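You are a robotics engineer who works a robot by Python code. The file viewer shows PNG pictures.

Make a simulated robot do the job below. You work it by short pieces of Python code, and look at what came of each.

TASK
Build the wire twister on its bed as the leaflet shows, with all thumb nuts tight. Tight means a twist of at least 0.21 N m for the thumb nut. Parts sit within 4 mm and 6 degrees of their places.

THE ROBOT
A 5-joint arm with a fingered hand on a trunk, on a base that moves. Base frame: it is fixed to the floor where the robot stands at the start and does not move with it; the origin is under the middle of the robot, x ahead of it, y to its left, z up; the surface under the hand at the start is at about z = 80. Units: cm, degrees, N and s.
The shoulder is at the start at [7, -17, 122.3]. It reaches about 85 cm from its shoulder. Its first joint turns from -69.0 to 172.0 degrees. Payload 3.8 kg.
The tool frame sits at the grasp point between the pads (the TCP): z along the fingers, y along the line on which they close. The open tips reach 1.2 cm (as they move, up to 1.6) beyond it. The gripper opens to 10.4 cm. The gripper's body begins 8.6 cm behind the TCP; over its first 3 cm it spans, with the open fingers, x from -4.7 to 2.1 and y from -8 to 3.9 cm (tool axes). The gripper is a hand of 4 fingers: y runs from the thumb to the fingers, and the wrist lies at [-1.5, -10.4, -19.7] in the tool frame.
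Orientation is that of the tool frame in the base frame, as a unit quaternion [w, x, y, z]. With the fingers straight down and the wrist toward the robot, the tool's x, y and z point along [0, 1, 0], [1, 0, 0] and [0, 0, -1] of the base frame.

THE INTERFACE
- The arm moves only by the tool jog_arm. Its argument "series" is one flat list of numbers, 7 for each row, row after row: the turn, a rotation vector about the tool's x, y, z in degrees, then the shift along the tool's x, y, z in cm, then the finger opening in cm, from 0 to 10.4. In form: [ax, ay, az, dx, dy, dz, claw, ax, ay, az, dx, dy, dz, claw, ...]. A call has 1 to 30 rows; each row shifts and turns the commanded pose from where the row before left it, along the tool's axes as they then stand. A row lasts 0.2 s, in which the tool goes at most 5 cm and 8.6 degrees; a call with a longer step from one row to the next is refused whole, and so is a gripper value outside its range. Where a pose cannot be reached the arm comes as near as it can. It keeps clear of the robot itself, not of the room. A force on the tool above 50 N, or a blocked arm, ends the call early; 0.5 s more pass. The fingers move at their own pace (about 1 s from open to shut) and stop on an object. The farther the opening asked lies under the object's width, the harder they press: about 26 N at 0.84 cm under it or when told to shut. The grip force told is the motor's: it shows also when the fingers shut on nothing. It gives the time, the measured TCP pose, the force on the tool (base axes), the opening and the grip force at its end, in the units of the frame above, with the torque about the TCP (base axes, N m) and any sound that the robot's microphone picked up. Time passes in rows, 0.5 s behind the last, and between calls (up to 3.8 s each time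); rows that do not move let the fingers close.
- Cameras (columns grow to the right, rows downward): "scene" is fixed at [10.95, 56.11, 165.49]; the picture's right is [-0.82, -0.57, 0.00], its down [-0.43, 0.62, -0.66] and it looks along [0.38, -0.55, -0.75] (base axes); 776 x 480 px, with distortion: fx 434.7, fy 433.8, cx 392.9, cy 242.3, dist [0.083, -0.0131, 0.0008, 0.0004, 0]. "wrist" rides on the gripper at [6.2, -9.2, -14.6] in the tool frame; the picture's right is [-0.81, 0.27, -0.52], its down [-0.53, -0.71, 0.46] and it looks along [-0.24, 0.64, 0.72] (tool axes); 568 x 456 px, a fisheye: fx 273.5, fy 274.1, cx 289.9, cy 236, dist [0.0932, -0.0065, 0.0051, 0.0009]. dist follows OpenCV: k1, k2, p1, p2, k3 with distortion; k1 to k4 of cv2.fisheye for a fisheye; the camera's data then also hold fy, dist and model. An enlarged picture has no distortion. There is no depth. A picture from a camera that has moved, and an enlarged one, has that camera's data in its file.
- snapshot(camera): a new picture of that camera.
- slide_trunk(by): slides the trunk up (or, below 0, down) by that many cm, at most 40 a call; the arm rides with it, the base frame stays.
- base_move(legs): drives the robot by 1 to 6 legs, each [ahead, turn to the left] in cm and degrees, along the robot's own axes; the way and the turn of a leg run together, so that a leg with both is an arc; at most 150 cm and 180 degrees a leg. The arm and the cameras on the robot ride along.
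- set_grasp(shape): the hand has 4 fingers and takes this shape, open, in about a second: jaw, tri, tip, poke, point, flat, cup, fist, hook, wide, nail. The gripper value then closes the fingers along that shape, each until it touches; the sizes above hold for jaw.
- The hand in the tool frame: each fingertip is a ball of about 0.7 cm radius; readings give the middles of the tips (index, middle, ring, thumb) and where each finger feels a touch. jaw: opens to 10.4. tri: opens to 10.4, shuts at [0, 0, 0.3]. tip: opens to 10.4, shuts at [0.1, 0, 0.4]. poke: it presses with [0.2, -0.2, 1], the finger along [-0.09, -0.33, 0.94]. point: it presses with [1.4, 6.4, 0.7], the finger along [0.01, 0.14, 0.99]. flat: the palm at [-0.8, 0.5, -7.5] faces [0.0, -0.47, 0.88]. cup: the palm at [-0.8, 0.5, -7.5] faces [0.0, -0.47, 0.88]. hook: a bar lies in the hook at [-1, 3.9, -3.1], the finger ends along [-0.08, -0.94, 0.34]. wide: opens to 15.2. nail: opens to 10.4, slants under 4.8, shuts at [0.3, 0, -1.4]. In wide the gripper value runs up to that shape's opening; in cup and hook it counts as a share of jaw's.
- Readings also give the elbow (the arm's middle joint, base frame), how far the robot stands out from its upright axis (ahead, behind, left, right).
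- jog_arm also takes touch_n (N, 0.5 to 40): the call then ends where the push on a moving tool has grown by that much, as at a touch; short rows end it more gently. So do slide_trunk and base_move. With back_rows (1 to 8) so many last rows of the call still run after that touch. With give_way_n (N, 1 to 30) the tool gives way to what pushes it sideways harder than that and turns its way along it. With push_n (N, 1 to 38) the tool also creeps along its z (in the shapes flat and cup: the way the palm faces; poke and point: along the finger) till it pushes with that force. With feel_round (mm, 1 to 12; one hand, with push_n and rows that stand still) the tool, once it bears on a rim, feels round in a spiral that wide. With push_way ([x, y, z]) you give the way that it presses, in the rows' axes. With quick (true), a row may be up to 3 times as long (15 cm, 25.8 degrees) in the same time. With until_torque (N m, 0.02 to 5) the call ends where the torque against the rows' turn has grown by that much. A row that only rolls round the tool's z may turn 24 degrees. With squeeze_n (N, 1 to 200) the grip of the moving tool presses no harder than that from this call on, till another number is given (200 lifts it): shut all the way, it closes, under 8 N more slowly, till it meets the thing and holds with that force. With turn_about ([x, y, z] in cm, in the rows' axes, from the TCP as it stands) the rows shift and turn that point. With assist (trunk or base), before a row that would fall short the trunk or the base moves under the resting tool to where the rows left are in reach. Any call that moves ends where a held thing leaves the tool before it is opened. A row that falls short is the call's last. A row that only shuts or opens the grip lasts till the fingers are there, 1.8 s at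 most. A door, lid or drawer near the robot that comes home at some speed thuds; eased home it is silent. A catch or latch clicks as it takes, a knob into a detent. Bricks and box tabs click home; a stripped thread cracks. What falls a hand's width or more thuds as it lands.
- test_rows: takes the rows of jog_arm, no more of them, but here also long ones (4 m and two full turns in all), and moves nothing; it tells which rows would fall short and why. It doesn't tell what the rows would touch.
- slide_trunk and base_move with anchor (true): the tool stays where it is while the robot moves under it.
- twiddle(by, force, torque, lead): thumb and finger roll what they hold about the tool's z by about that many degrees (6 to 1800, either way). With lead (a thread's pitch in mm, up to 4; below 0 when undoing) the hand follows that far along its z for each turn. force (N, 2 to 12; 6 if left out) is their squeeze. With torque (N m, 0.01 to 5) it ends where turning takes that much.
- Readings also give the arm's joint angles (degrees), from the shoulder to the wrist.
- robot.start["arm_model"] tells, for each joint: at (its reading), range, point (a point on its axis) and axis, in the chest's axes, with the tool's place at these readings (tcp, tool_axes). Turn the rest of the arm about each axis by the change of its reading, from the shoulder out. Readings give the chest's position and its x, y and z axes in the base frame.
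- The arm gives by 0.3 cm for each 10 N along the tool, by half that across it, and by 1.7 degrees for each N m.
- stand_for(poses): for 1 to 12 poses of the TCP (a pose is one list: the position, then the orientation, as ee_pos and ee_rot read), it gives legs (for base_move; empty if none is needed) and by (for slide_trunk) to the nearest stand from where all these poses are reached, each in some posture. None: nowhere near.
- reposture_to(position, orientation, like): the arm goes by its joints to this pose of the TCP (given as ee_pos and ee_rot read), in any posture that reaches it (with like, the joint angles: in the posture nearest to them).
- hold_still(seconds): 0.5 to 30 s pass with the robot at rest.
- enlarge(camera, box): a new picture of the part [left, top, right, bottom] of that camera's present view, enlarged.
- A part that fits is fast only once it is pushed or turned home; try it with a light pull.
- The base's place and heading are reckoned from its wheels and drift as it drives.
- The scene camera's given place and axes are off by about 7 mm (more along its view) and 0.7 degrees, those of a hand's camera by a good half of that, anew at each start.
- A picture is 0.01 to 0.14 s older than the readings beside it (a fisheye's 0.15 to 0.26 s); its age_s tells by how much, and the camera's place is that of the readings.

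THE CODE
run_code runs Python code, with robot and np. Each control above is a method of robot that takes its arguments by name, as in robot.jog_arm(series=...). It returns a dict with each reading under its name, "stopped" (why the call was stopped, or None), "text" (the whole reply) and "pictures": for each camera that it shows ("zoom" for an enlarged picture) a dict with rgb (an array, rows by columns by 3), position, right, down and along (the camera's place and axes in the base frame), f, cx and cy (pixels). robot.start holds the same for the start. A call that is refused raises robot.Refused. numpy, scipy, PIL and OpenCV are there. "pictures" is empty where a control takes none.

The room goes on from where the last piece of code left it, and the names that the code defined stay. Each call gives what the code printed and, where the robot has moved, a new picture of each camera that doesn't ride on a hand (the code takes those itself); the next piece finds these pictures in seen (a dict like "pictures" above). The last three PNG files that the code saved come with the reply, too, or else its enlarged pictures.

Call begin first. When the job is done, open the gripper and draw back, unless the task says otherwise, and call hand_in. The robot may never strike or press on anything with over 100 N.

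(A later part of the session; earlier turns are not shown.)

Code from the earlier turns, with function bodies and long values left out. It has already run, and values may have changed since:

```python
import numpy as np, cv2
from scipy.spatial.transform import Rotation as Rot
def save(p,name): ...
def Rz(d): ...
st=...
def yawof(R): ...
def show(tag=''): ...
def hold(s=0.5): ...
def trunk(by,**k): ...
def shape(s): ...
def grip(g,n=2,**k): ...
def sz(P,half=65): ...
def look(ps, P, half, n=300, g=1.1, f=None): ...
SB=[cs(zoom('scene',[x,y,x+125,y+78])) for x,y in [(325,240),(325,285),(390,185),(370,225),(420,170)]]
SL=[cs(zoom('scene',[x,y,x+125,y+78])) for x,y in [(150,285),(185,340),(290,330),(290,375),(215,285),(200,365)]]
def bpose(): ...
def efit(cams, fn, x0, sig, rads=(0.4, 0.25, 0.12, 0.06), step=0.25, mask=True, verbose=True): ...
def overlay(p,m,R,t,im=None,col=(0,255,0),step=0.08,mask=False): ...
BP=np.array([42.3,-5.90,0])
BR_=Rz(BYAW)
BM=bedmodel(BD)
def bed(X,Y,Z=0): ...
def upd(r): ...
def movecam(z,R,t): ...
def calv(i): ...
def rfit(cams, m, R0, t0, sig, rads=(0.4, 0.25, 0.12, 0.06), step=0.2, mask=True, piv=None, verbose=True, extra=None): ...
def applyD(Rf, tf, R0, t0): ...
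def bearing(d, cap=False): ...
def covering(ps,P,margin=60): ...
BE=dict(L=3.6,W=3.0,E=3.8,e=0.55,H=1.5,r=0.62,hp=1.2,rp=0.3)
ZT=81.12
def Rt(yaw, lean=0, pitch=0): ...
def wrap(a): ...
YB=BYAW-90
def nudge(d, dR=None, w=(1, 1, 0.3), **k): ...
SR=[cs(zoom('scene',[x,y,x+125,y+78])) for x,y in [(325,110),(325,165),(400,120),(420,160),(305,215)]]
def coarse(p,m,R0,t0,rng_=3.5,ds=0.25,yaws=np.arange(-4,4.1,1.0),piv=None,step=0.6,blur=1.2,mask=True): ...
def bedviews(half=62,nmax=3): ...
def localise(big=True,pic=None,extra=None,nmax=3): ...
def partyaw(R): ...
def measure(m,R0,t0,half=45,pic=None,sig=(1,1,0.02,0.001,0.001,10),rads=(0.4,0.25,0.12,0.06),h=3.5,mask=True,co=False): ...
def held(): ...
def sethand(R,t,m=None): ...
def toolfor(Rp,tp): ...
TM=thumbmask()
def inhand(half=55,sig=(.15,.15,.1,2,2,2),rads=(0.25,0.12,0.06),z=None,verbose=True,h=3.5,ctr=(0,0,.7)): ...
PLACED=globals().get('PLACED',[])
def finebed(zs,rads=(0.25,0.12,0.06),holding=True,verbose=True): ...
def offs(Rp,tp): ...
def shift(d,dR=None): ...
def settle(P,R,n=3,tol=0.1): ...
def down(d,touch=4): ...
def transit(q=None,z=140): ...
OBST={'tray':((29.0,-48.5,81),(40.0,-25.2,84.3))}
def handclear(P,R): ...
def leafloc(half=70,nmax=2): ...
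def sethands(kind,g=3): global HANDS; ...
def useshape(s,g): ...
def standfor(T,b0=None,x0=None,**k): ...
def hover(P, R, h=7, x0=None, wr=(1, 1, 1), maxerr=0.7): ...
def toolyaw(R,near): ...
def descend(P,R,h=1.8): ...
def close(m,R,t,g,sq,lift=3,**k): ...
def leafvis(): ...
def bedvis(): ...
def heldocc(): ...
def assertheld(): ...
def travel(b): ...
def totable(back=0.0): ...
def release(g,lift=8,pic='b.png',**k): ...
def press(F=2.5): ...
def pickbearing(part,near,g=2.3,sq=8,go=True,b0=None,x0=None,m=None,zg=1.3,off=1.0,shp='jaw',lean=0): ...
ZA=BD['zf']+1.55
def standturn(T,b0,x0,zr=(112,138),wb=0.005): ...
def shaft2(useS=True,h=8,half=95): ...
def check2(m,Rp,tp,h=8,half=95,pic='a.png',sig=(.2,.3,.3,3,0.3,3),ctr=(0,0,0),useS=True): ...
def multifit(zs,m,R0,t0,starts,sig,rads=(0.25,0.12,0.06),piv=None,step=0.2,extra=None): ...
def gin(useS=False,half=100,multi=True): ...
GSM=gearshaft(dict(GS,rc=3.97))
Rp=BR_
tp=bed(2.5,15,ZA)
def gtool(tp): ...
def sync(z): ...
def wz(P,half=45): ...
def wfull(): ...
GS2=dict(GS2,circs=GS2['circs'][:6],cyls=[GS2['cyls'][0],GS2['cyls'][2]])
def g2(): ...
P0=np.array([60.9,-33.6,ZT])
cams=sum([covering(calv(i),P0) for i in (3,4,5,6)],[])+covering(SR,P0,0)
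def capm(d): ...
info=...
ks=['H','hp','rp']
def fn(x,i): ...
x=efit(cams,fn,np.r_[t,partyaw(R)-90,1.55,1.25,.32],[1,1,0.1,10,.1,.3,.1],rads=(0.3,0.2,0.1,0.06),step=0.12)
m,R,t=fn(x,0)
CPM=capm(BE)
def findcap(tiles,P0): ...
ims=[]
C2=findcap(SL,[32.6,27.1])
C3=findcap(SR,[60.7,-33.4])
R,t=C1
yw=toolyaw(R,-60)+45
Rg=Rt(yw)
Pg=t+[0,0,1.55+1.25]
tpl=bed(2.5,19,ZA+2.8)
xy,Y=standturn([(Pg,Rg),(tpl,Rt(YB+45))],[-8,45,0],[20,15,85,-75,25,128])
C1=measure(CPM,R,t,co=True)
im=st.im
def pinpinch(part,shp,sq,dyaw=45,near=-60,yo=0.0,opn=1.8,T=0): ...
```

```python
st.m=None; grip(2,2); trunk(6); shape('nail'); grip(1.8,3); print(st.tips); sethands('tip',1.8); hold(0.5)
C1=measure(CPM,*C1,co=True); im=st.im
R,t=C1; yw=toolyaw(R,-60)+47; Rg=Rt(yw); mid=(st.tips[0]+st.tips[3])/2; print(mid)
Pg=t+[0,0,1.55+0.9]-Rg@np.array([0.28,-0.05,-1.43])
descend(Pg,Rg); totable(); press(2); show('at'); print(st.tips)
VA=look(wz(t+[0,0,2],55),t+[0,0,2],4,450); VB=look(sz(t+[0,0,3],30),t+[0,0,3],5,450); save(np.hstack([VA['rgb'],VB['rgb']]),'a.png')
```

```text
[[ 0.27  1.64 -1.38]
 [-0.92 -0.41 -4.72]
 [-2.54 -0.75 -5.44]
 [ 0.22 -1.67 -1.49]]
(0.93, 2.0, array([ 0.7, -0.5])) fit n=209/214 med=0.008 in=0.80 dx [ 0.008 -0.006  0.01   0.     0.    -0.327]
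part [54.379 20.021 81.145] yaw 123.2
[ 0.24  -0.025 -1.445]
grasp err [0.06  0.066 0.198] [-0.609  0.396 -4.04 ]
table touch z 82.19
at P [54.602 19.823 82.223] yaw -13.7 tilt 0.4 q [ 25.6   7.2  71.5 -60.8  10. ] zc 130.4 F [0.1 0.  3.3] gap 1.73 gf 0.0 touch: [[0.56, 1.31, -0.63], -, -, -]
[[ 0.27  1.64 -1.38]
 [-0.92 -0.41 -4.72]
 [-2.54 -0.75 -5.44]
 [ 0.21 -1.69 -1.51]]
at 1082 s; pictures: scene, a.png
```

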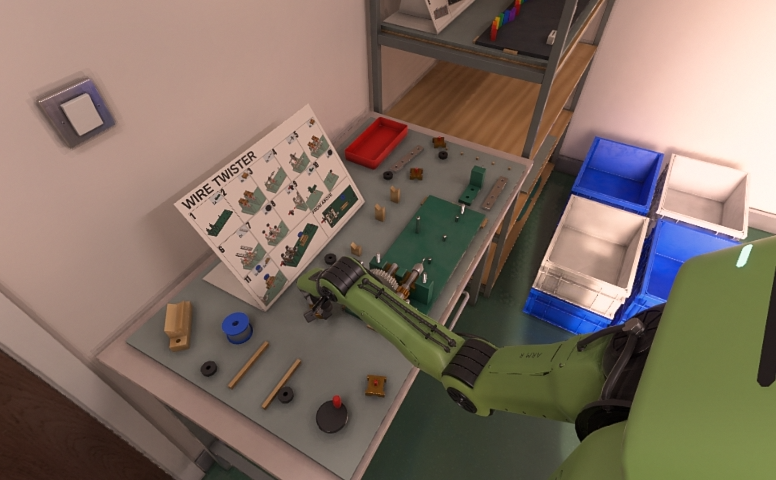

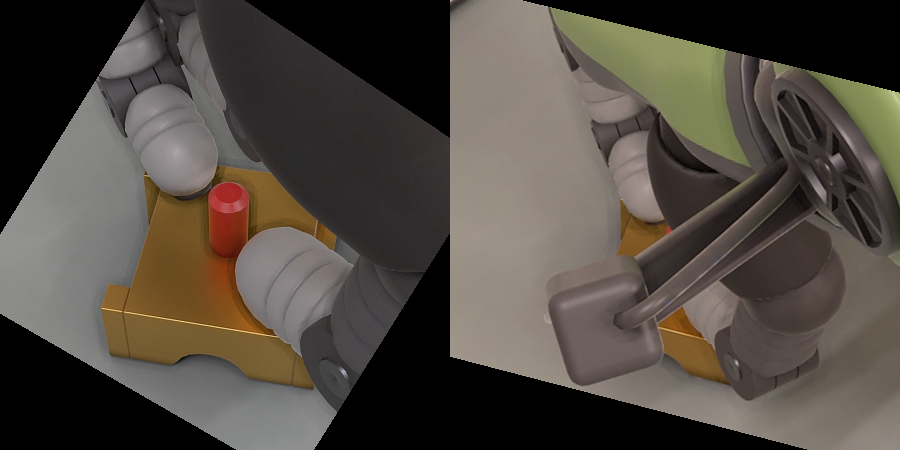

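```python
nudge([0,0,0.05]); grip(0,1,squeeze_n=7); grip(0,3); close(CPM,R,t,0,7,lift=1.2); show()
def watch(T,R,ctr=(0,0,1.3)):
    for i in range(3 if T else 1):
        if i: hold(T/2)
        inhand(sig=(.3,.3,.2,5,5,5),rads=(0.35,0.2,0.1,0.06),verbose=False,ctr=ctr); print('   th',st.th,'rot',np.degrees(Rot.from_matrix(held()[0]@Rz(partyaw(R)-90).T).as_rotvec()).round(1),'gap',st.gap,st.r['grip_force'],'%.2f'%st.fitq[3])
watch(20,R); show(); print(st.tips); save(st.im,'a.png')
```

```text
closed P [54.592 19.824 82.173] yaw -13.7 tilt 0.5 q [ 25.6   7.2  71.5 -60.9  10. ] zc 130.4 F [0.8 0.1 1.6] gap 0.45 gf 6.9 touch: [[0.34, 0.39, -1.06], -, -, [0.29, -0.5, -1.63]]
F [ 0.08 -0.08 -1.44] tips [[0.39, 0.74, -1.45], [-0.89, -0.27, -5.86], [-2.42, -0.38, -6.49], [0.35, -1.06, -1.6]]
 P [54.428 19.924 83.233] yaw -13.7 tilt 0.6 q [ 25.6   7.2  71.8 -61.2   9.9] zc 131.3 F [ 0.1 -0.1 -1.4] gap 0.36 gf 7.1 touch: [[0.38, 0.17, -1.41], -, -, [0.33, -0.47, -1.54]]
   th [ 0.246 -0.545  1.038] rot [1.7 5.  2.1] gap 0.36 7.1 0.68
   th [ 0.285 -0.532  1.089] rot [2.2 4.5 1.7] gap 0.34 6.5 0.72
   th [ 0.267 -0.537  1.11 ] rot [ 1.8  5.4 -0.9] gap 0.23 6.8 0.69
 P [54.515 19.795 83.333] yaw -13.7 tilt 0.6 q [ 25.6   7.2  71.8 -61.2   9.9] zc 131.3 F [ 0.   0.  -1.3] gap 0.23 gf 6.8 touch: [[0.43, 0.28, -1.33], -, -, [0.4, -0.52, -1.34]]
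[[ 0.39  0.74 -1.45]
 [-0.89 -0.27 -5.86]
 [-2.42 -0.38 -6.49]
 [ 0.24 -0.99 -1.44]]
at 1106 s; pictures: scene, a.png
```

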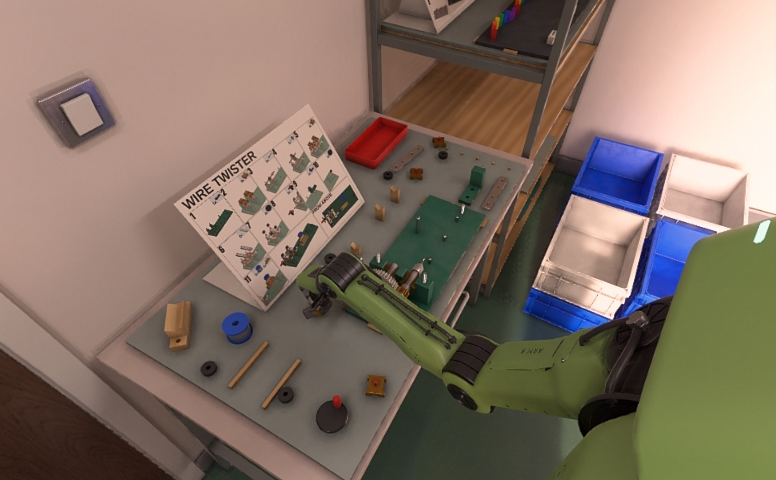

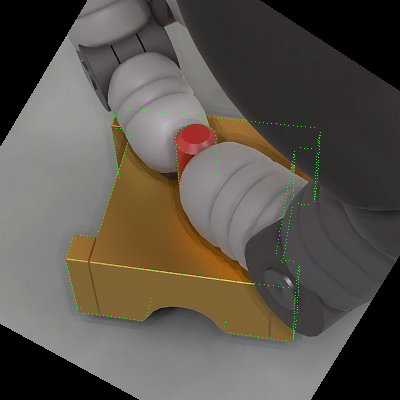

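```python
lib33=r'''
def caprot():
    # of the two alike turns, the one that needs a tool yaw near -40
    c=[BR_,BR_@Rz(180)]; return min(c,key=lambda Rp:abs(wrap(yawof(Rp@st.Rh.T)+40)))
def capin(verbose=True,wide=False):
    z=inhand(sig=(.2,.2,.15,4,4,5),rads=(0.35,0.2,0.1,0.06) if wide else (0.2,0.1,0.06),verbose=False,ctr=(0,0,1.3))
    if st.fitq[3]<0.5:
        R,t=held(); R,t=multifit([dict(z,hm=TM)],st.m,R,t,[np.r_[0,0,0,0,0,b] for b in (-12,-6,0,6,12)],(.2,.2,.15,4,4,5),piv=t+R@[0,0,2.4],step=0.12); sethand(R,t)
    if verbose: print('  th',st.th,'q %.2f'%st.fitq[3],'gap',st.gap)
def placecap(X,Y,move=False,b0=(-7,45,2),x0=(8,26,111,-92,45,128)):
    global Rp,tp
    Rp=caprot(); tp=bed(X,Y,ZA); P,R=toolfor(Rp,tp)
    if move:
        b,Y_=standfor([(P,R)],b0=b0,x0=x0,zr=(112,135)); travel(b); x0=Y_[0]; capin(); P,R=toolfor(Rp,tp)
    hover(P,R,h=8,x0=x0); hold(); assertheld(); localise(big=False,extra=heldocc()); capin()
    P,R=toolfor(Rp,tp); e,a=offs(Rp,tp)
    if np.abs(a).max()>1.5: hover(P,R,h=6,x0=np.r_[st.q,st.C[2]-8])
    e,a=offs(Rp,tp); shift(BR_@np.array([-e[0],-e[1],0])); trunk(2.2-e[2]); hold()
    return capservo()
def capservo(n=5,dz=2.1,tol=0.08):
    for i in range(n):
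        z=wz(held()[1]+[0,0,0.3],68); z=finebed([z],verbose=False)[0]; q=st.fitq
        inhand(z=z,sig=(.1,.1,.05,2,2,3),rads=(0.15,0.1,0.06),verbose=False,ctr=(0,0,1.3))
        e,a=offs(Rp,tp); print('off',e.round(2),'ang',a.round(1),'bedfit %d %.2f'%(q[0],q[3]),'partfit %.2f'%st.fitq[3])
        if (np.hypot(*e[:2])<tol and abs(e[2]-dz)<0.3) or i==n-1: break
        shift(BR_@(np.array([0,0,dz])-e)*np.array([0.85,0.85,1]),Rp@held()[0].T)
    c=look(z,held()[1],5,480); im=overlay(c,BM,BR_,BP); st.im=overlay(c,st.m,*held(),im=im,col=(0,0,255)); save(st.im,'b.png'); return e,a
'''
open('lib33.py','w').write(lib33); exec(lib33)
trunk(10); e,a=placecap(2.5,19); show()
```

```text
turn 7.2 ahead 2.5 gap 1.0 [[1.0, 34.0, 120.0, -94.0, 54.0, 125.0]] err [0.007]
fit n=1109/1198 med=0.004 in=0.72 dx [ 0.013  0.315  0.06   0.    -0.     0.234]
base [-4.933 46.149  4.58 ] Dz -0.02
  th [ 0.279 -0.592  1.095] q 0.69 gap 0.25
off [-0.03  0.03  2.24] ang [ 0.5 -0.3 -3.8] bedfit 208 0.75 partfit 0.67
 P [43.437 12.704 91.093] yaw -45.2 tilt 6.2 q [   9.6   34.4  125.7 -109.1   51.5] zc 121.0 F [ 0.2  0.2 -1.1] gap 0.25 gf 6.8 touch: [[0.47, 0.25, -1.22], -, -, [0.34, -0.52, -1.39]]
at 1121 s; pictures: scene, b.png
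```

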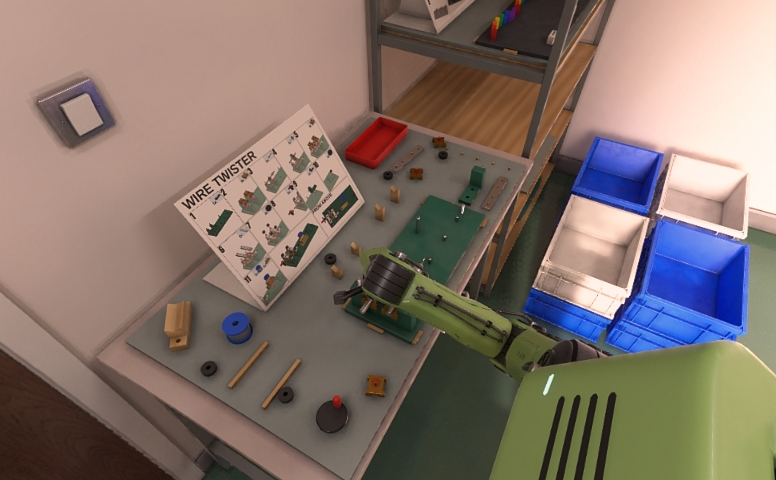

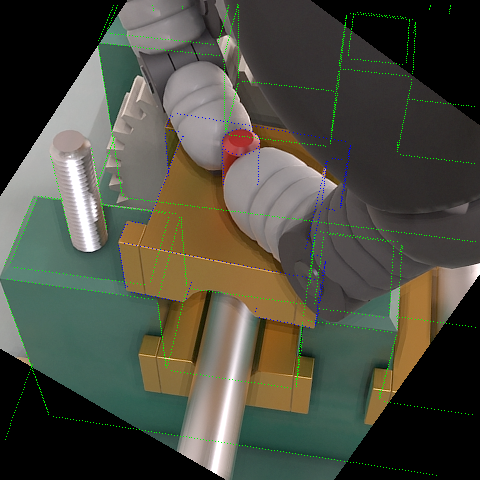

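```python
def capinsert(touch=3,n=4):
    for i in range(n):
        e,a=offs(Rp,tp); e0=e[2]; e=down(e[2]+0.4,touch); assertheld()
        z=finebed([wz(held()[1]+[0,0,1],68)],verbose=False)[0]; inhand(z=z,sig=(.15,.15,.1,4,4,4),rads=(0.25,0.15,0.06),verbose=False,ctr=(0,0,1.3))
        e,a=offs(Rp,tp); print('   now',e.round(2),a.round(1),'q %.2f'%st.fitq[3])
        if e[2]<0.2 or e0-e[2]<0.1: break
    c=look(z,held()[1]+[0,0,1],5,480); save(overlay(c,st.m,Rp,tp,col=(0,0,255)),'a.png'); return e
e=capinsert(); show()
```

```text
down: off [ 0.08  0.03 -0.06] F [-0.2  0.2 -0.2] T [ 0.   -0.03  0.  ] stop
   now [-0.    0.02  0.03] [ 0.7 -0.3 -0.3] q 0.66
 P [43.464 12.733 88.881] yaw -45.6 tilt 6.4 q [   9.9   34.3  125.7 -109.4   51.4] zc 118.7 F [-0.2  0.2 -0.2] gap 0.24 gf 7.3 touch: [[0.34, 0.21, -1.34], -, -, [0.31, -0.57, -1.36]] | stopped: the force on the tool changed by as much as was asked; the commanded pose is now the measured one
at 1123 s; pictures: scene, a.png
```

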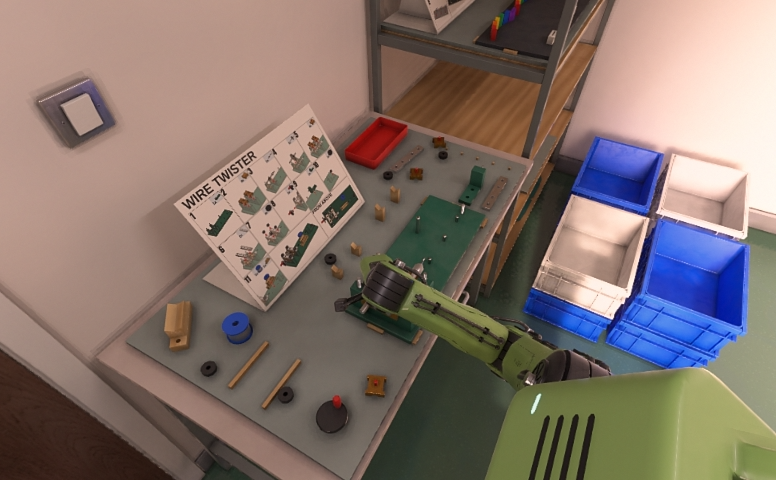

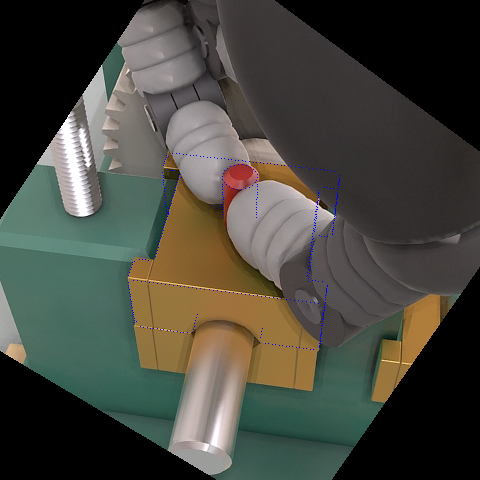

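```python
lib34=r'''
def pickcap(part,dyaw=47,near=-60,go=True,b0=None,x0=(15,10,95,-80,15,126),also=None,sq=7):
    st.m=None; sethands('tip',1.8)
    def gp(R,t):
        Rg=Rt(toolyaw(R,near)+dyaw); return t+[0,0,1.55+0.9]-Rg@np.array([0.3,-0.08,-1.43]),Rg
    Pg,Rg=gp(*part); print(handclear(Pg+[0,0,1.7],Rg))
    if go:
        if also is not None: xy,Y=standturn([(Pg,Rg),also],b0,x0); b=np.r_[xy,Y[0,6]]; x0=Y[0,:6]
        else: b,Y=standfor([(Pg,Rg)],b0=b0,x0=x0); x0=Y[0]
        transit(); travel(b)
    if st.r['shape']!='nail': shape('nail')
    grip(1.8,2); hover(Pg,Rg,x0=x0,h=7.5); hold(1)
    R,t=measure(CPM,*part,co=True); im=st.im
    if st.fitq[3]<0.35: save(im,'a.png'); raise RuntimeError('poor fit')
    Pg,Rg=gp(R,t); descend(Pg,Rg); settle(np.r_[Pg[:2],st.P[2]],Rg,n=2,tol=0.12); totable(); press(1.5)
    grip(0,1,squeeze_n=sq); grip(0,3); close(CPM,R,t,0,sq,lift=1.2); capin(wide=True); assertheld(); hold(2); capin()
    print('rot',np.degrees(Rot.from_matrix(held()[0]@R.T).as_rotvec()).round(1)); save(np.hstack([im,st.im]),'a.png')
    if st.th[2]>1.3 or st.F[2]>-0.8: raise RuntimeError('weak hold')
def finishcap(e,a):
    if np.hypot(*e[:2])<0.15 and np.abs(a[:2]).max()<3 and abs(a[2])<5.5 and st.fitq[3]>0.4:
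        e=capinsert()
        if e[2]<0.2: release(1.4,pic='c.png'); return True
    return False
'''
open('lib34.py','w').write(lib34); exec(lib34)
release(1.4,pic='c.png')
pickcap(C2,dyaw=52,b0=[-15,45,0],also=(bed(2.5,11,89),Rt(YB+52,0,5)))
```

```text
seat off [-0.01  0.02  0.04] ang [0.2 0.  0.1] q 248 0.86
{'table': (1.5, 3)}
spot [-15.207  46.608] [[-0.0, 9.0, 114.0, -77.0, 15.0, 127.0, 2.0], [29.0, 17.0, 82.0, -72.0, 23.0, 127.0, -8.0]] err [0. 0.]
legs [[0.0, -6.6], [-10.0, 0.0], [0.0, 4.1]] clear 21
base at [-14.952  46.402   2.048] goal [-15.207  46.608   2.132]
leaf n 177 dx [ 0.246  0.309  0.    -0.177] med 0.27 base [-14.674  46.846   1.871]
fit n=1438/1548 med=0.019 in=0.36 dx [ 0.233  0.065  0.003  0.     0.002 -0.328]
base [-15.002  46.471   2.199] Dz 0.04
(0.93, 0.0, array([0.1, 0.3])) fit n=220/223 med=0.006 in=0.90 dx [ 0.027 -0.039 -0.004  0.     0.    -0.123]
part [33.122 27.259 81.116] yaw 117.8
grasp err [ 0.108 -0.158 -0.07 ] [ 0.159 -0.02  -0.068]
table touch z 82.23
closed P [33.309 27.008 82.126] yaw -10.0 tilt 0.5 q [ -0.2   9.1 115.5 -78.9  15.2] zc 125.9 F [ 0.3 -0.1  1.4] gap 0.28 gf 7.1 touch: [[0.42, 0.32, -1.04], -, -, [0.28, -0.63, -1.49]]
F [ 0.06 -0.09 -1.19] tips [[0.39, 0.61, -1.42], [-0.82, -0.36, -5.75], [-2.48, -0.46, -6.54], [0.26, -1.03, -1.59]]
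  th [ 0.152 -0.608  1.069] q 0.62 gap 0.24
  th [ 0.158 -0.638  1.037] q 0.59 gap 0.14
rot [1.  4.9 7. ]
at 1152 s; pictures: scene, c.png, a.png
```

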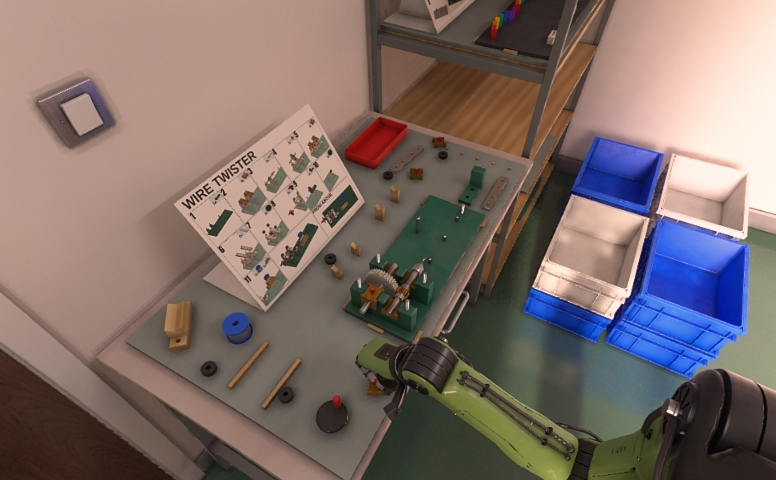

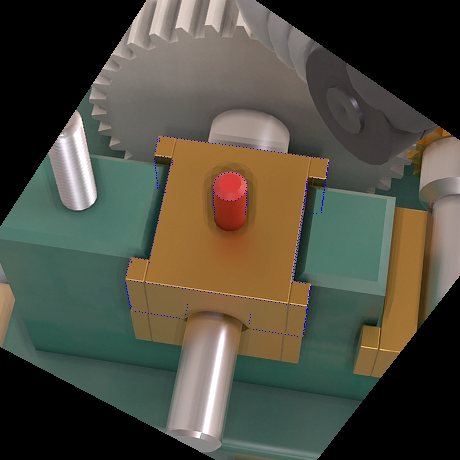

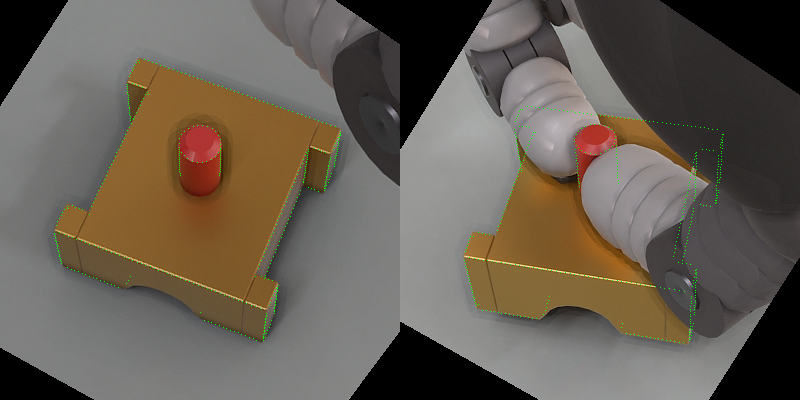

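```python
trunk(11); e,a=placecap(2.5,11,x0=[25,22,85,-78,35,127]); show(); print(finishcap(e,a))
```

```text
fit n=868/912 med=0.005 in=0.77 dx [ 0.066  0.162 -0.071 -0.     0.     0.121]
base [-14.901  46.73    2.083] Dz 0.11
  th [ 0.257 -0.66   1.128] q 0.68 gap 0.13
off [0.14 0.08 2.25] ang [ 1.9 -0.8  1.8] bedfit 153 0.73 partfit 0.54
off [ 0.22 -0.12  2.04] ang [ 1.  -1.4  5.3] bedfit 149 0.73 partfit 0.62
off [-0.05 -0.01  2.2 ] ang [ 1.4 -0.1  5.6] bedfit 158 0.72 partfit 0.62
 P [44.177  4.628 91.118] yaw -34.5 tilt 6.5 q [ 18.7  27.3  76.4 -62.5  34.6] zc 136.9 F [-1.2  0.6 -1.2] gap 0.07 gf 6.9 touch: [[0.44, 0.1, -1.21], -, -, [0.23, -0.56, -1.28]]
False
at 1164 s; pictures: scene, b.png
```

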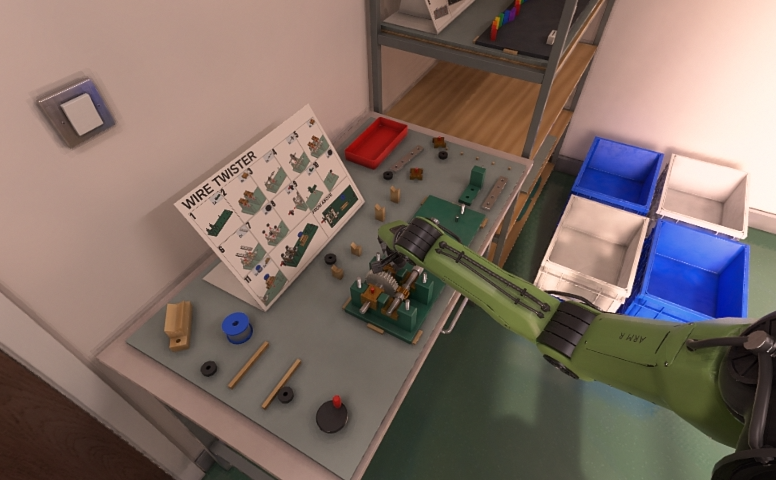

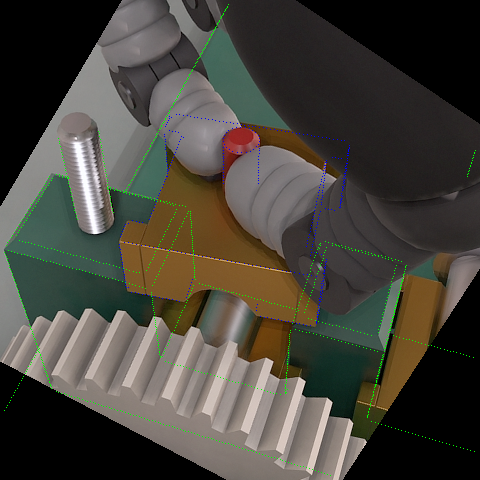

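```python
e=capinsert(); show()
if e[2]<0.2: release(1.4,pic='c.png')
```

```text
down: off [-0.16  0.11  0.09] F [-0.1 -0.1  0.1] T [-0.01  0.02  0.02] stop
   now [-0.13  0.16  0.3 ] [ 2.1 -0.4  1.3] q 0.38
down: off [-0.19  0.25  0.22] F [ 0.4  0.7 -1.2] T [-0.07  0.    0.02] stop
   now [-0.08 -0.1   0.37] [-3.1 -1.4  1.7] q 0.28
 P [44.098  4.693 89.116] yaw -34.7 tilt 6.4 q [ 18.9  27.4  76.8 -63.   34.5] zc 134.5 F [ 0.4  0.7 -1.2] gap 0.16 gf 6.9 touch: [[0.33, 0.06, -1.2], -, -, [0.34, -0.61, -1.27]] | stopped: the force on the tool changed by as much as was asked; the commanded pose is now the measured one
at 1167 s; pictures: scene, a.png
```

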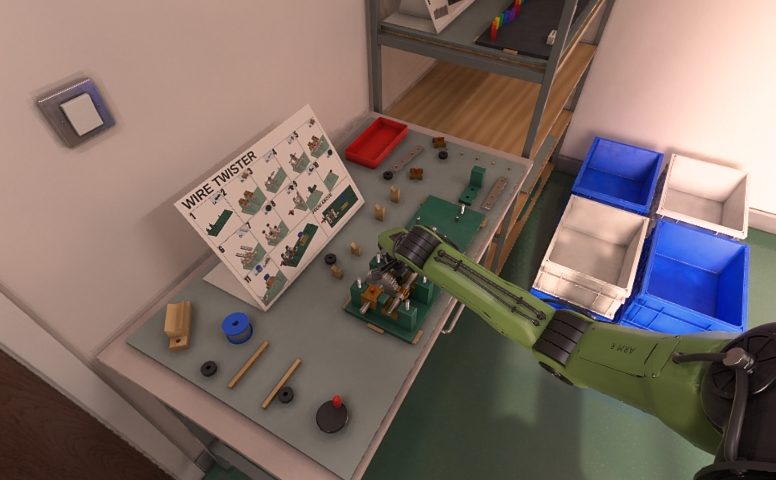

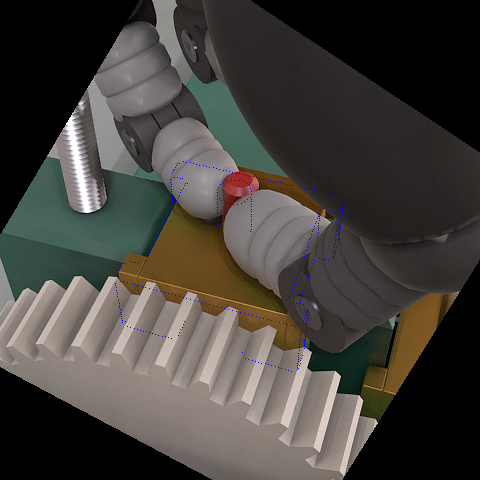

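```python
release(1.4,lift=10,pic='c.png')
```

```text
seat off [-0.03 -0.05  0.09] ang [ 0.3 -0.2  0.2] q 304 0.83
at 1172 s; pictures: scene, c.png
```

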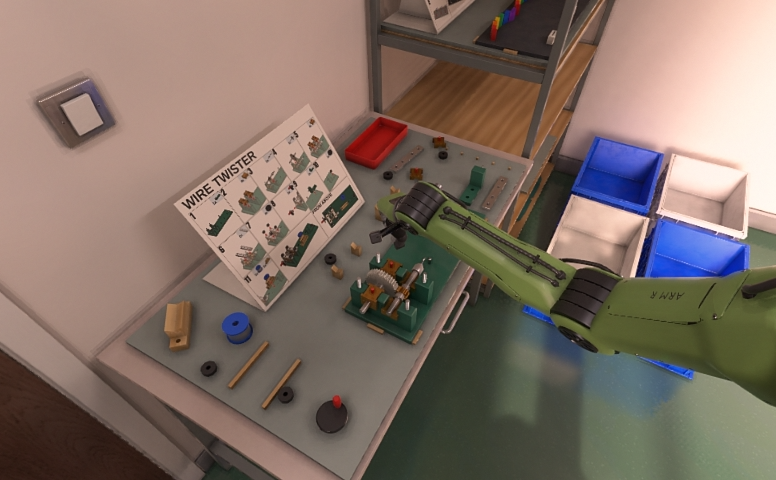

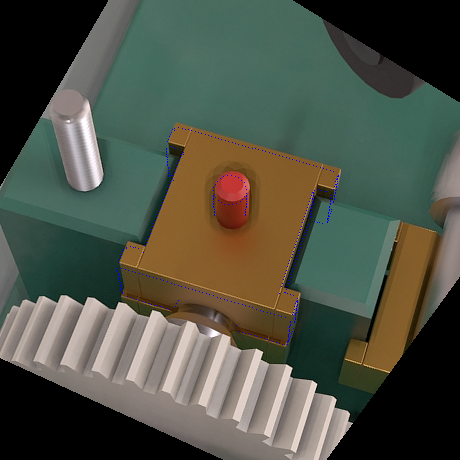

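```python
lib35=r'''
def setdown(tp_,yaw,b0,x0=(15,25,95,-85,45,126),opn=4.9,go=True,h=5,dz=0.0):
    # put the held part flat on the bench at tp_, its y axis at this yaw (tool yaw near it)
    global Rp,tp
    Rh=held()[0]; c=[Rz(yaw-90),Rz(yaw+90)]; Rp=min(c,key=lambda Rp:abs(wrap(yawof(Rp@st.Rh.T)-yaw))); tp=np.r_[tp_,ZT+dz]
    P,R=toolfor(Rp,tp)
    if go:
        b,Y=standfor([(P,R)],b0=b0,x0=x0); travel(b); x0=Y[0]
    hover(P,R,h=h,x0=x0,maxerr=1.5); assertheld(); trunk(-(h-1.2)); r=trunk(-2.0,touch_n=2.5); show('set')
    if not r['stopped']: raise RuntimeError('no touch')
    m=st.m; R,t=held(); grip(opn,3); st.m=None; trunk(7); t[2]=ZT
    return Rz(partyaw(R)-90),t
'''
open('lib35.py','w').write(lib35); exec(lib35)
pickbearing(C3,-60,m=CPM,shp='tri',off=0.0,g=0,b0=[0,10,0],x0=[20,30,80,-80,55,126]); show()
hold(6); inhand(sig=(.3,.3,.2,4,4,4))
```

```text
stand [ 4.8 11.9  4. ] gap 2.2 [[18.0, 33.0, 78.0, -78.0, 59.0, 127.0]] err 0.00
legs [[0.0, -62.1], [39.7, 0.0], [0.0, 63.9]] clear 14
base at [ 3.896 11.522  3.54 ] goal [ 4.803 11.932  3.972]
leaf n 1133 dx [ 1.14  -0.185  0.    -0.697] med 0.32 base [ 5.151 11.869  2.843]
{'table': (0.1, 3)}
(0.89, 0.0, array([-0.4, -0. ])) fit n=179/181 med=0.007 in=0.76 dx [-0.004  0.049  0.001  0.     0.    -0.753]
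part [ 60.318 -33.49   81.12 ] yaw 118.2
grasp err [ 0.005 -0.129  0.069] [ 0.022 -0.112  0.244]
table touch z 82.51
closed P [ 60.271 -33.505  82.389] yaw -61.7 tilt 0.2 q [ 18.7  33.   82.  -82.5  58.7] zc 124.9 F [ 0.2 -0.7  3.2] gap 3.27 gf 7.8 touch: [[0.97, 1.89, 0.62], [-0.83, 1.55, 0.43], -, [0.1, -2.19, 0.58]]
F [-0.09  0.13 -0.89] tips [[0.89, 2.15, 0.42], [-0.84, 2.09, 0.4], [-2.49, -0.48, -6.53], [-0.08, -2.51, 0.4]]
fit n=143/197 med=0.013 in=0.37 dx [-0.103  0.086  0.018  2.614  0.915 -1.441]
in hand [ 0.107 -0.076  1.231] part tilt [ 1.016 -2.717] yaw 116.8
 P [ 60.302 -33.57   84.31 ] yaw -61.6 tilt 0.2 q [ 18.7  32.9  81.6 -82.2  58.6] zc 126.9 F [-0.1  0.1 -0.9] gap 3.13 gf 8.1 touch: [[0.81, 1.61, 0.41], [-0.89, 1.63, 0.42], -, [0.03, -1.97, 0.24]]
fit n=141/198 med=0.012 in=0.43 dx [-0.126  0.05   0.04   0.523  0.296  0.132]
in hand [ 0.128 -0.122  1.172] part tilt [ 1.143 -3.184] yaw 116.8
at 1209 s; pictures: scene, a.png
```

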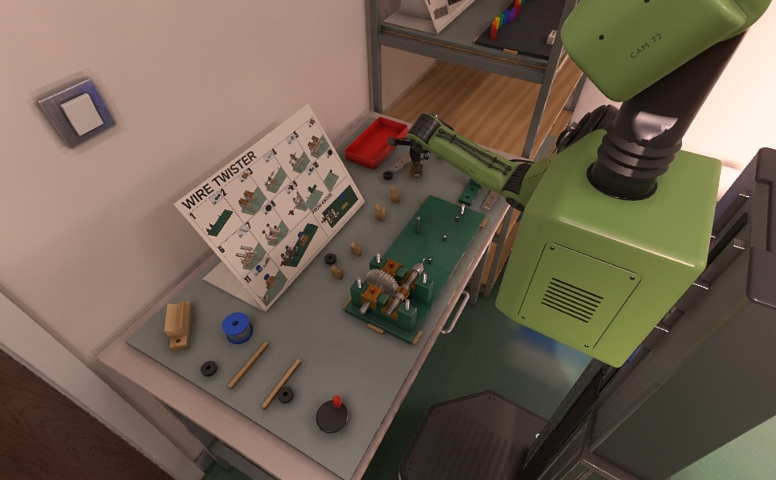

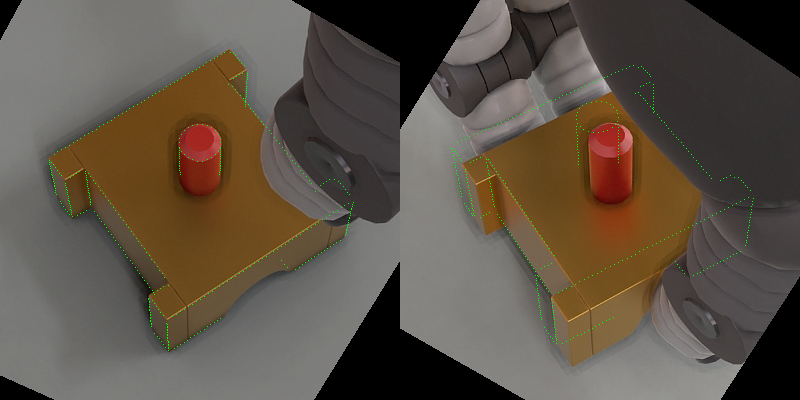

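```python
lib36=r'''
def refit(half=55,ctr=(0,0,.7),sig=(.2,.2,.15,3,3,3),h=3.5,ys=(0.2,0,-0.2,-0.4,-0.6),yaws=(-3,0,3),level=False):
    R,t=held(); z=wz(t+R@ctr,half); R,t=held()
    if level: c=t+R@ctr; R=Rz(partyaw(R)-90); t=c-R@ctr
    R,t=multifit([dict(z,hm=TM)],st.m,R,t,[np.r_[st.R[:,1]*y,0,0,b] for y in ys for b in yaws],sig,piv=t+R@ctr,step=0.15); sethand(R,t)
    st.im=overlay(look(z,t+R@ctr,h,400),st.m,R,t); print('in hand',st.th,'tilt',np.degrees(np.arctan2(R[:2,2],R[2,2])).round(1),'yaw %.1f'%partyaw(R),'q %.2f'%st.fitq[3])
def grab(m,R,t,Pg,Rg,g,sq,table=True,lift=2,**k):
    descend(Pg,Rg)
    if table: totable(); press()
    close(m,R,t,g,sq,lift=lift); refit(**k); assertheld()
'''
open('lib36.py','w').write(lib36); exec(lib36)
refit(level=True); save(st.im,'a.png'); assert st.th[2]<1.42 and st.fitq[3]>0.5
trunk(8); C3=setdown([53.5,21],-60,b0=[-3,62,0]); C3=measure(CPM,*C3,co=True,pic='b.png')
```

```text
in hand [ 0.081 -0.435  1.283] tilt [ 1.  -0.8] yaw 117.5 q 0.82
stand [-0.2 65.   3.5] gap 1.7 [[13.0, 33.0, 84.0, -78.0, 61.0, 127.0]] err 0.00
legs [[0.0, -70.7], [-56.3, 0.0], [0.0, 71.3], [16.0, 0.0]] clear 15
base at [ 0.086 63.538  3.444] goal [-0.164 65.037  3.471]
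leaf n 473 dx [-1.38   0.226 -0.    -0.018] med 0.57 base [-1.291 63.778  3.426]
set P [53.95  20.492 82.457] yaw -58.8 tilt 1.0 q [ 16.2  32.9  87.5 -84.2  58.6] zc 124.2 F [-0.9 -1.5  1. ] gap 3.16 gf 8.2 touch: [[0.9, 1.61, 0.42], [-0.94, 1.64, 0.29], -, [-0.11, -2.05, 0.31]] | stopped: the force on the tool changed by as much as was asked; the commanded pose is now the measured one
(0.93, 0.0, array([-0. ,  0.1])) fit n=212/214 med=0.007 in=0.70 dx [0.019 0.02  0.    0.    0.    0.604]
part [53.829 21.012 81.12 ] yaw 120.9
at 1239 s; pictures: scene, a.png, b.png
```

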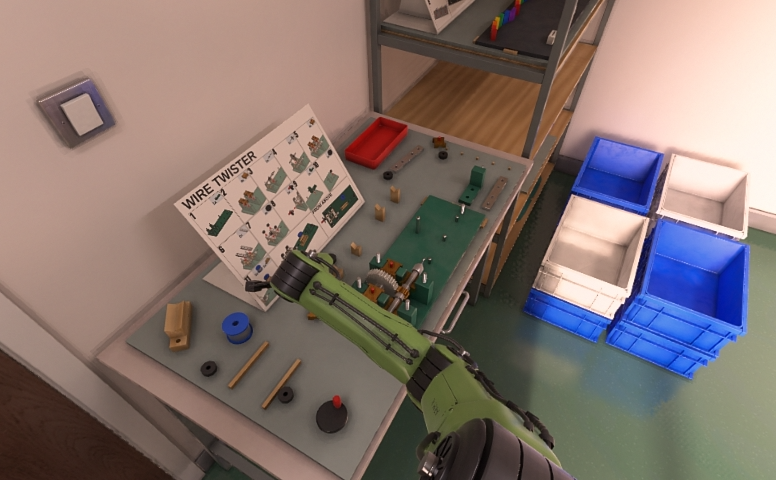

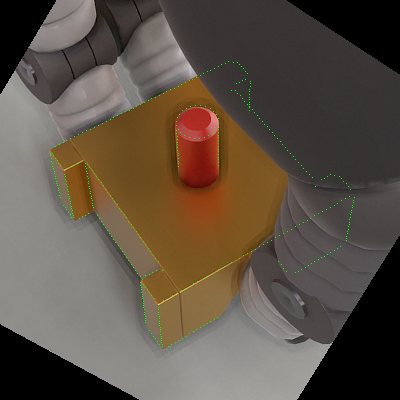

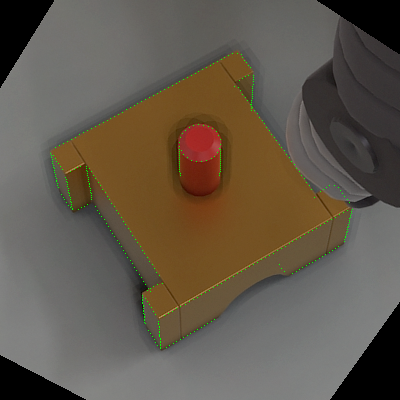

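```python
pickcap(C3,dyaw=47,b0=[-10,47,0],also=(bed(-2.5,19,89),Rt(YB+45,0,5)))
trunk(11); e,a=placecap(-2.5,19,x0=[5,30,110,-90,50,127]); show(); print(finishcap(e,a))
```

```text
{'table': (1.5, 3), 'ped': (2.6, 10)}
spot [-5.57  50.814] [[31.0, -2.0, 76.0, -69.0, -3.0, 124.0, -15.0], [1.0, 27.0, 117.0, -85.0, 43.0, 128.0, -6.0]] err [0.001 0.001]
legs [[0.0, 20.4], [-21.9, 0.0], [0.0, -39.2], [16.0, 0.0]] clear 19
base at [ -5.623  50.972 -15.69 ] goal [ -5.57   50.814 -15.287]
leaf n 1524 dx [-0.137 -0.64   0.    -0.403] med 0.97 base [ -5.596  50.601 -16.092]
fit n=649/1454 med=0.021 in=0.13 dx [-0.093 -0.056 -0.41   0.    -0.     0.15 ]
base [ -5.418  50.778 -16.243] Dz 0.45
(0.86, 0.0, array([ 0.1, -0.9])) fit n=148/154 med=0.015 in=0.44 dx [ 0.028  0.009  0.009  0.     0.    -0.109]
part [53.957 20.122 81.13 ] yaw 120.8
touched at 0.3897597326986926
grasp err [-0.089 -0.038  0.39 ] [-0.118 -0.229 -1.07 ]
closed P [53.864 19.785 82.55 ] yaw -13.3 tilt 0.3 q [ 30.4  -1.8  57.  -50.3  -2.6] zc 134.2 F [-0.3 -0.2  1.7] gap 0.37 gf 2.9 touch: [[0.48, 0.45, -1.14], -, -, [0.46, -0.42, -1.57]]
F [ 0.09 -0.37  0.53] tips [[0.44, 0.62, -1.41], [-0.78, -0.3, -5.45], [-2.47, -0.5, -6.3], [0.17, -0.97, -1.47]]
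  th [0.504 0.029 1.608] q 0.30 gap 0.13
  th [0.431 0.134 1.745] q 0.29 gap 0.13
rot [-6.6 -3.8 -3.3]
Traceback (most recent call last):
  File "code116", line 2, in <module>
    pickcap(C3,dyaw=47,b0=[-10,47,0],also=(bed(-2.5,19,89),Rt(YB+45,0,5)))
    ~~~~~~~^^^^^^^^^^^^^^^^^^^^^^^^^^^^^^^^^^^^^^^^^^^^^^^^^^^^^^^^^^^^^^^
RuntimeError: weak hold
at 1271 s; pictures: scene, a.png
```

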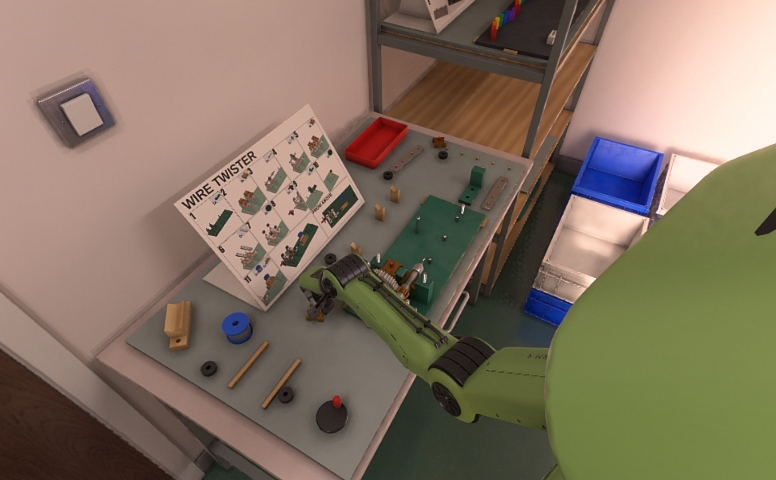

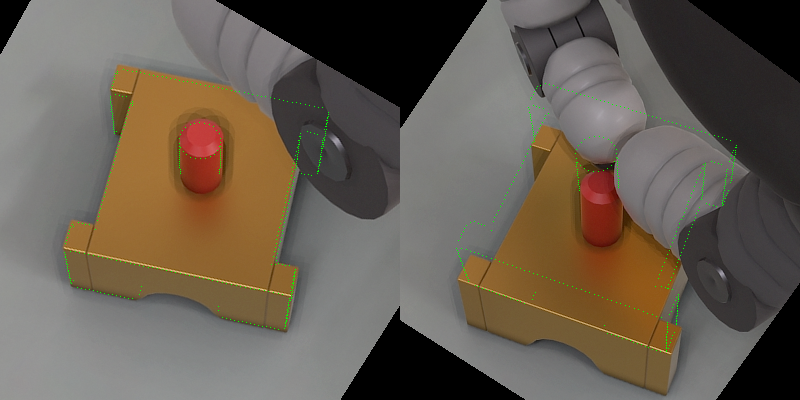

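```python
lib37=r'''
def localise(big=True,pic=None,extra=None,nmax=3,rng_=3.5):
    st.Dt[2]=0.04; upd(st.r); f=wfull(); piv=np.r_[st.P[:2],86]
    for attempt in range(2):
        if big:
            R,t,info=coarse(f,BM,BR_,BP,piv=piv,rng_=rng_,yaws=np.arange(-4,4.1,1.0) if rng_>2 else np.arange(-1.5,1.6,0.5),ds=0.25 if rng_>2 else 0.15); print('coarse',info,end=' ')
            R,t=rfit([f],BM,R,t,[1,1,0.003,0.003,0.003,2],rads=(0.3,0.2),step=0.3,piv=piv,verbose=False,extra=extra)
            dR,dt=applyD(R,t,BR_,BP); f=movecam(f,dR,dt)
        zs=bedviews(nmax=nmax)
        if not zs: print('no bed views'); return False
        R,t=rfit(zs,BM,BR_,BP,[1,1,0.02,0.004,0.004,1],rads=(0.25,0.12,0.06),piv=piv,extra=extra,verbose=False)
        if st.fitq[3]>0.3 or big: break
        big=True; rng_=1.5
    q=st.fitq
    if q[3]>0.25:
        yw=np.degrees(np.arctan2(R[1,0],R[0,0])); c=(piv-t)@R; R2=Rz(yw); t2=piv-R2@c
        dR,dt=applyD(R2,t2,BR_,BP); f=movecam(f,dR,dt); zs=[movecam(z,dR,dt) for z in zs]
    st.f=f; st.zs=zs; print('loc q %d %.2f'%(q[0],q[3]),'base',bpose(),'Dz %.2f'%st.Dt[2]); return q[3]>0.25
def loc():
    hold(0.5); st.Dt[2]=0.04; upd(st.r); lv,bv=leafvis(),bedvis(); done=False
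    if lv>25:
        try: leafloc(); done=True
        except Exception as ex: print('leafloc failed',ex)
    if bv>250: done=localise(big=True,extra=heldocc(),rng_=1.5 if done else 3.5) or done
    if not done: print('NOT LOCALISED',lv,bv)
    return done
'''
open('lib37.py','w').write(lib37); exec(lib37)
st.m=None; grip(1.8,2); trunk(10); print(leafvis(),bedvis()); loc()
z=sz([53.8,20.6,82],30); R,t,info=coarse(z,CPM,C3[0],np.array([53.8,20.6,ZT]),rng_=1.2,ds=0.12,yaws=np.arange(-16,16.1,2),step=0.25,blur=2,mask=False); C3=rfit([z],CPM,R,t,(1,1,0.01,0.001,0.001,10),mask=False,step=0.12); print(C3[1],partyaw(C3[0]))
pickcap(C3,dyaw=47,go=False,x0=[31,-2,76,-69,-3,124])
```

```text
118 337
leaf n 520 dx [-0.092  0.024  0.     0.015] med 0.31 base [ -5.273  50.698 -16.222]
coarse (0.73, 0.0, array([-0.  ,  0.15])) loc q 1019 0.74 base [ -5.296  50.467 -16.06 ] Dz -0.00
fit n=300/303 med=0.009 in=0.79 dx [-0.071  0.036 -0.001  0.     0.    -0.505]
[53.729 20.516 81.119] 116.39832285685975
{'table': (1.5, 3), 'ped': (2.4, 10)}
turn 5.9 ahead 1.5 gap 0.1 [[24.0, 4.0, 83.0, -70.0, 6.0, 126.0]] err [0.007]
(0.94, 0.0, array([-0. ,  0.3])) fit n=223/226 med=0.006 in=0.86 dx [ 0.009 -0.007 -0.004  0.     0.     0.009]
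part [53.738 20.809 81.115] yaw 116.4
grasp err [ 0.042 -0.084  0.082] [-0.037  0.253  0.649]
table touch z 82.07
closed P [53.809 20.512 82.136] yaw -15.9 tilt 0.3 q [ 23.9   3.7  83.1 -70.4   5.5] zc 126.3 F [ 0.5 -0.9  1.1] gap 0.28 gf 6.8 touch: [[0.28, 0.19, -0.98], -, -, [0.34, -0.59, -1.54]]
F [ 0.15 -0.21 -1.2 ] tips [[0.42, 0.63, -1.35], [-0.77, -0.2, -5.92], [-2.49, -0.51, -6.42], [0.31, -1.18, -1.57]]
  th [ 0.192 -0.563  1.221] q 0.65 gap 0.23
  th [ 0.253 -0.579  1.237] q 0.65 gap 0.05
rot [3.4 5.  2.9]
at 1294 s; pictures: scene, a.png
```

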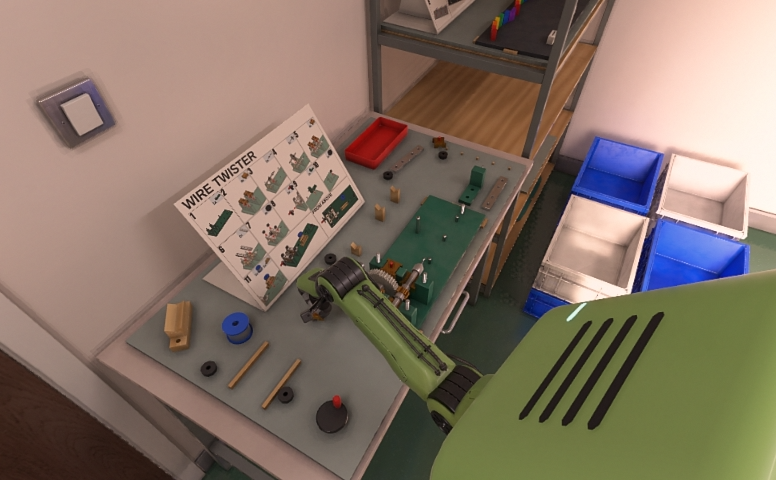

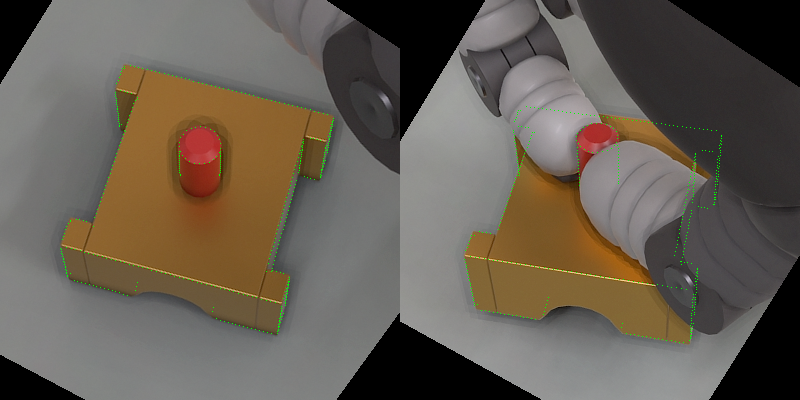

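```python
trunk(12); e,a=placecap(-2.5,19,x0=[5,30,110,-90,50,127]); show(); print(finishcap(e,a))
```

```text
loc q 788 0.43 base [ -3.604  50.164 -10.419] Dz 0.07
  th [ 0.236 -0.55   1.217] q 0.59 gap 0.17
off [-0.22 -0.    2.11] ang [1.6 1.1 3.8] bedfit 108 0.84 partfit 0.65
off [ 0.15 -0.04  2.07] ang [ 0.8 -0.   5.1] bedfit 106 0.77 partfit 0.65
off [-0.29 -0.    2.05] ang [ 0.8 -0.1  5.1] bedfit 100 0.64 partfit 0.66
off [ 0.01 -0.06  2.03] ang [ 0.9 -0.1  5.1] bedfit 105 0.72 partfit 0.65
 P [38.688 12.295 90.98 ] yaw -34.5 tilt 6.3 q [  3.4  22.  121.1 -87.1  29.9] zc 128.2 F [-0.5 -0.1 -1. ] gap 0.07 gf 7.0 touch: [[0.32, 0.1, -1.35], -, -, [0.29, -0.6, -1.31]]
down: off [0.05 0.16 1.43] F [-0.1 -0.6 -1.4] T [-0.06 -0.02 -0.01] stop
   now [0.1  0.07 1.48] [ 1.4 -5.4 -0.1] q 0.63
down: off [0.14 0.33 1.42] F [-0.6 -0.1  0.8] T [-0.02 -0.03 -0.01] stop
   now [0.09 0.11 1.45] [ 1.6 -7.9 -0.7] q 0.68
False
at 1314 s; pictures: scene, b.png, a.png
```

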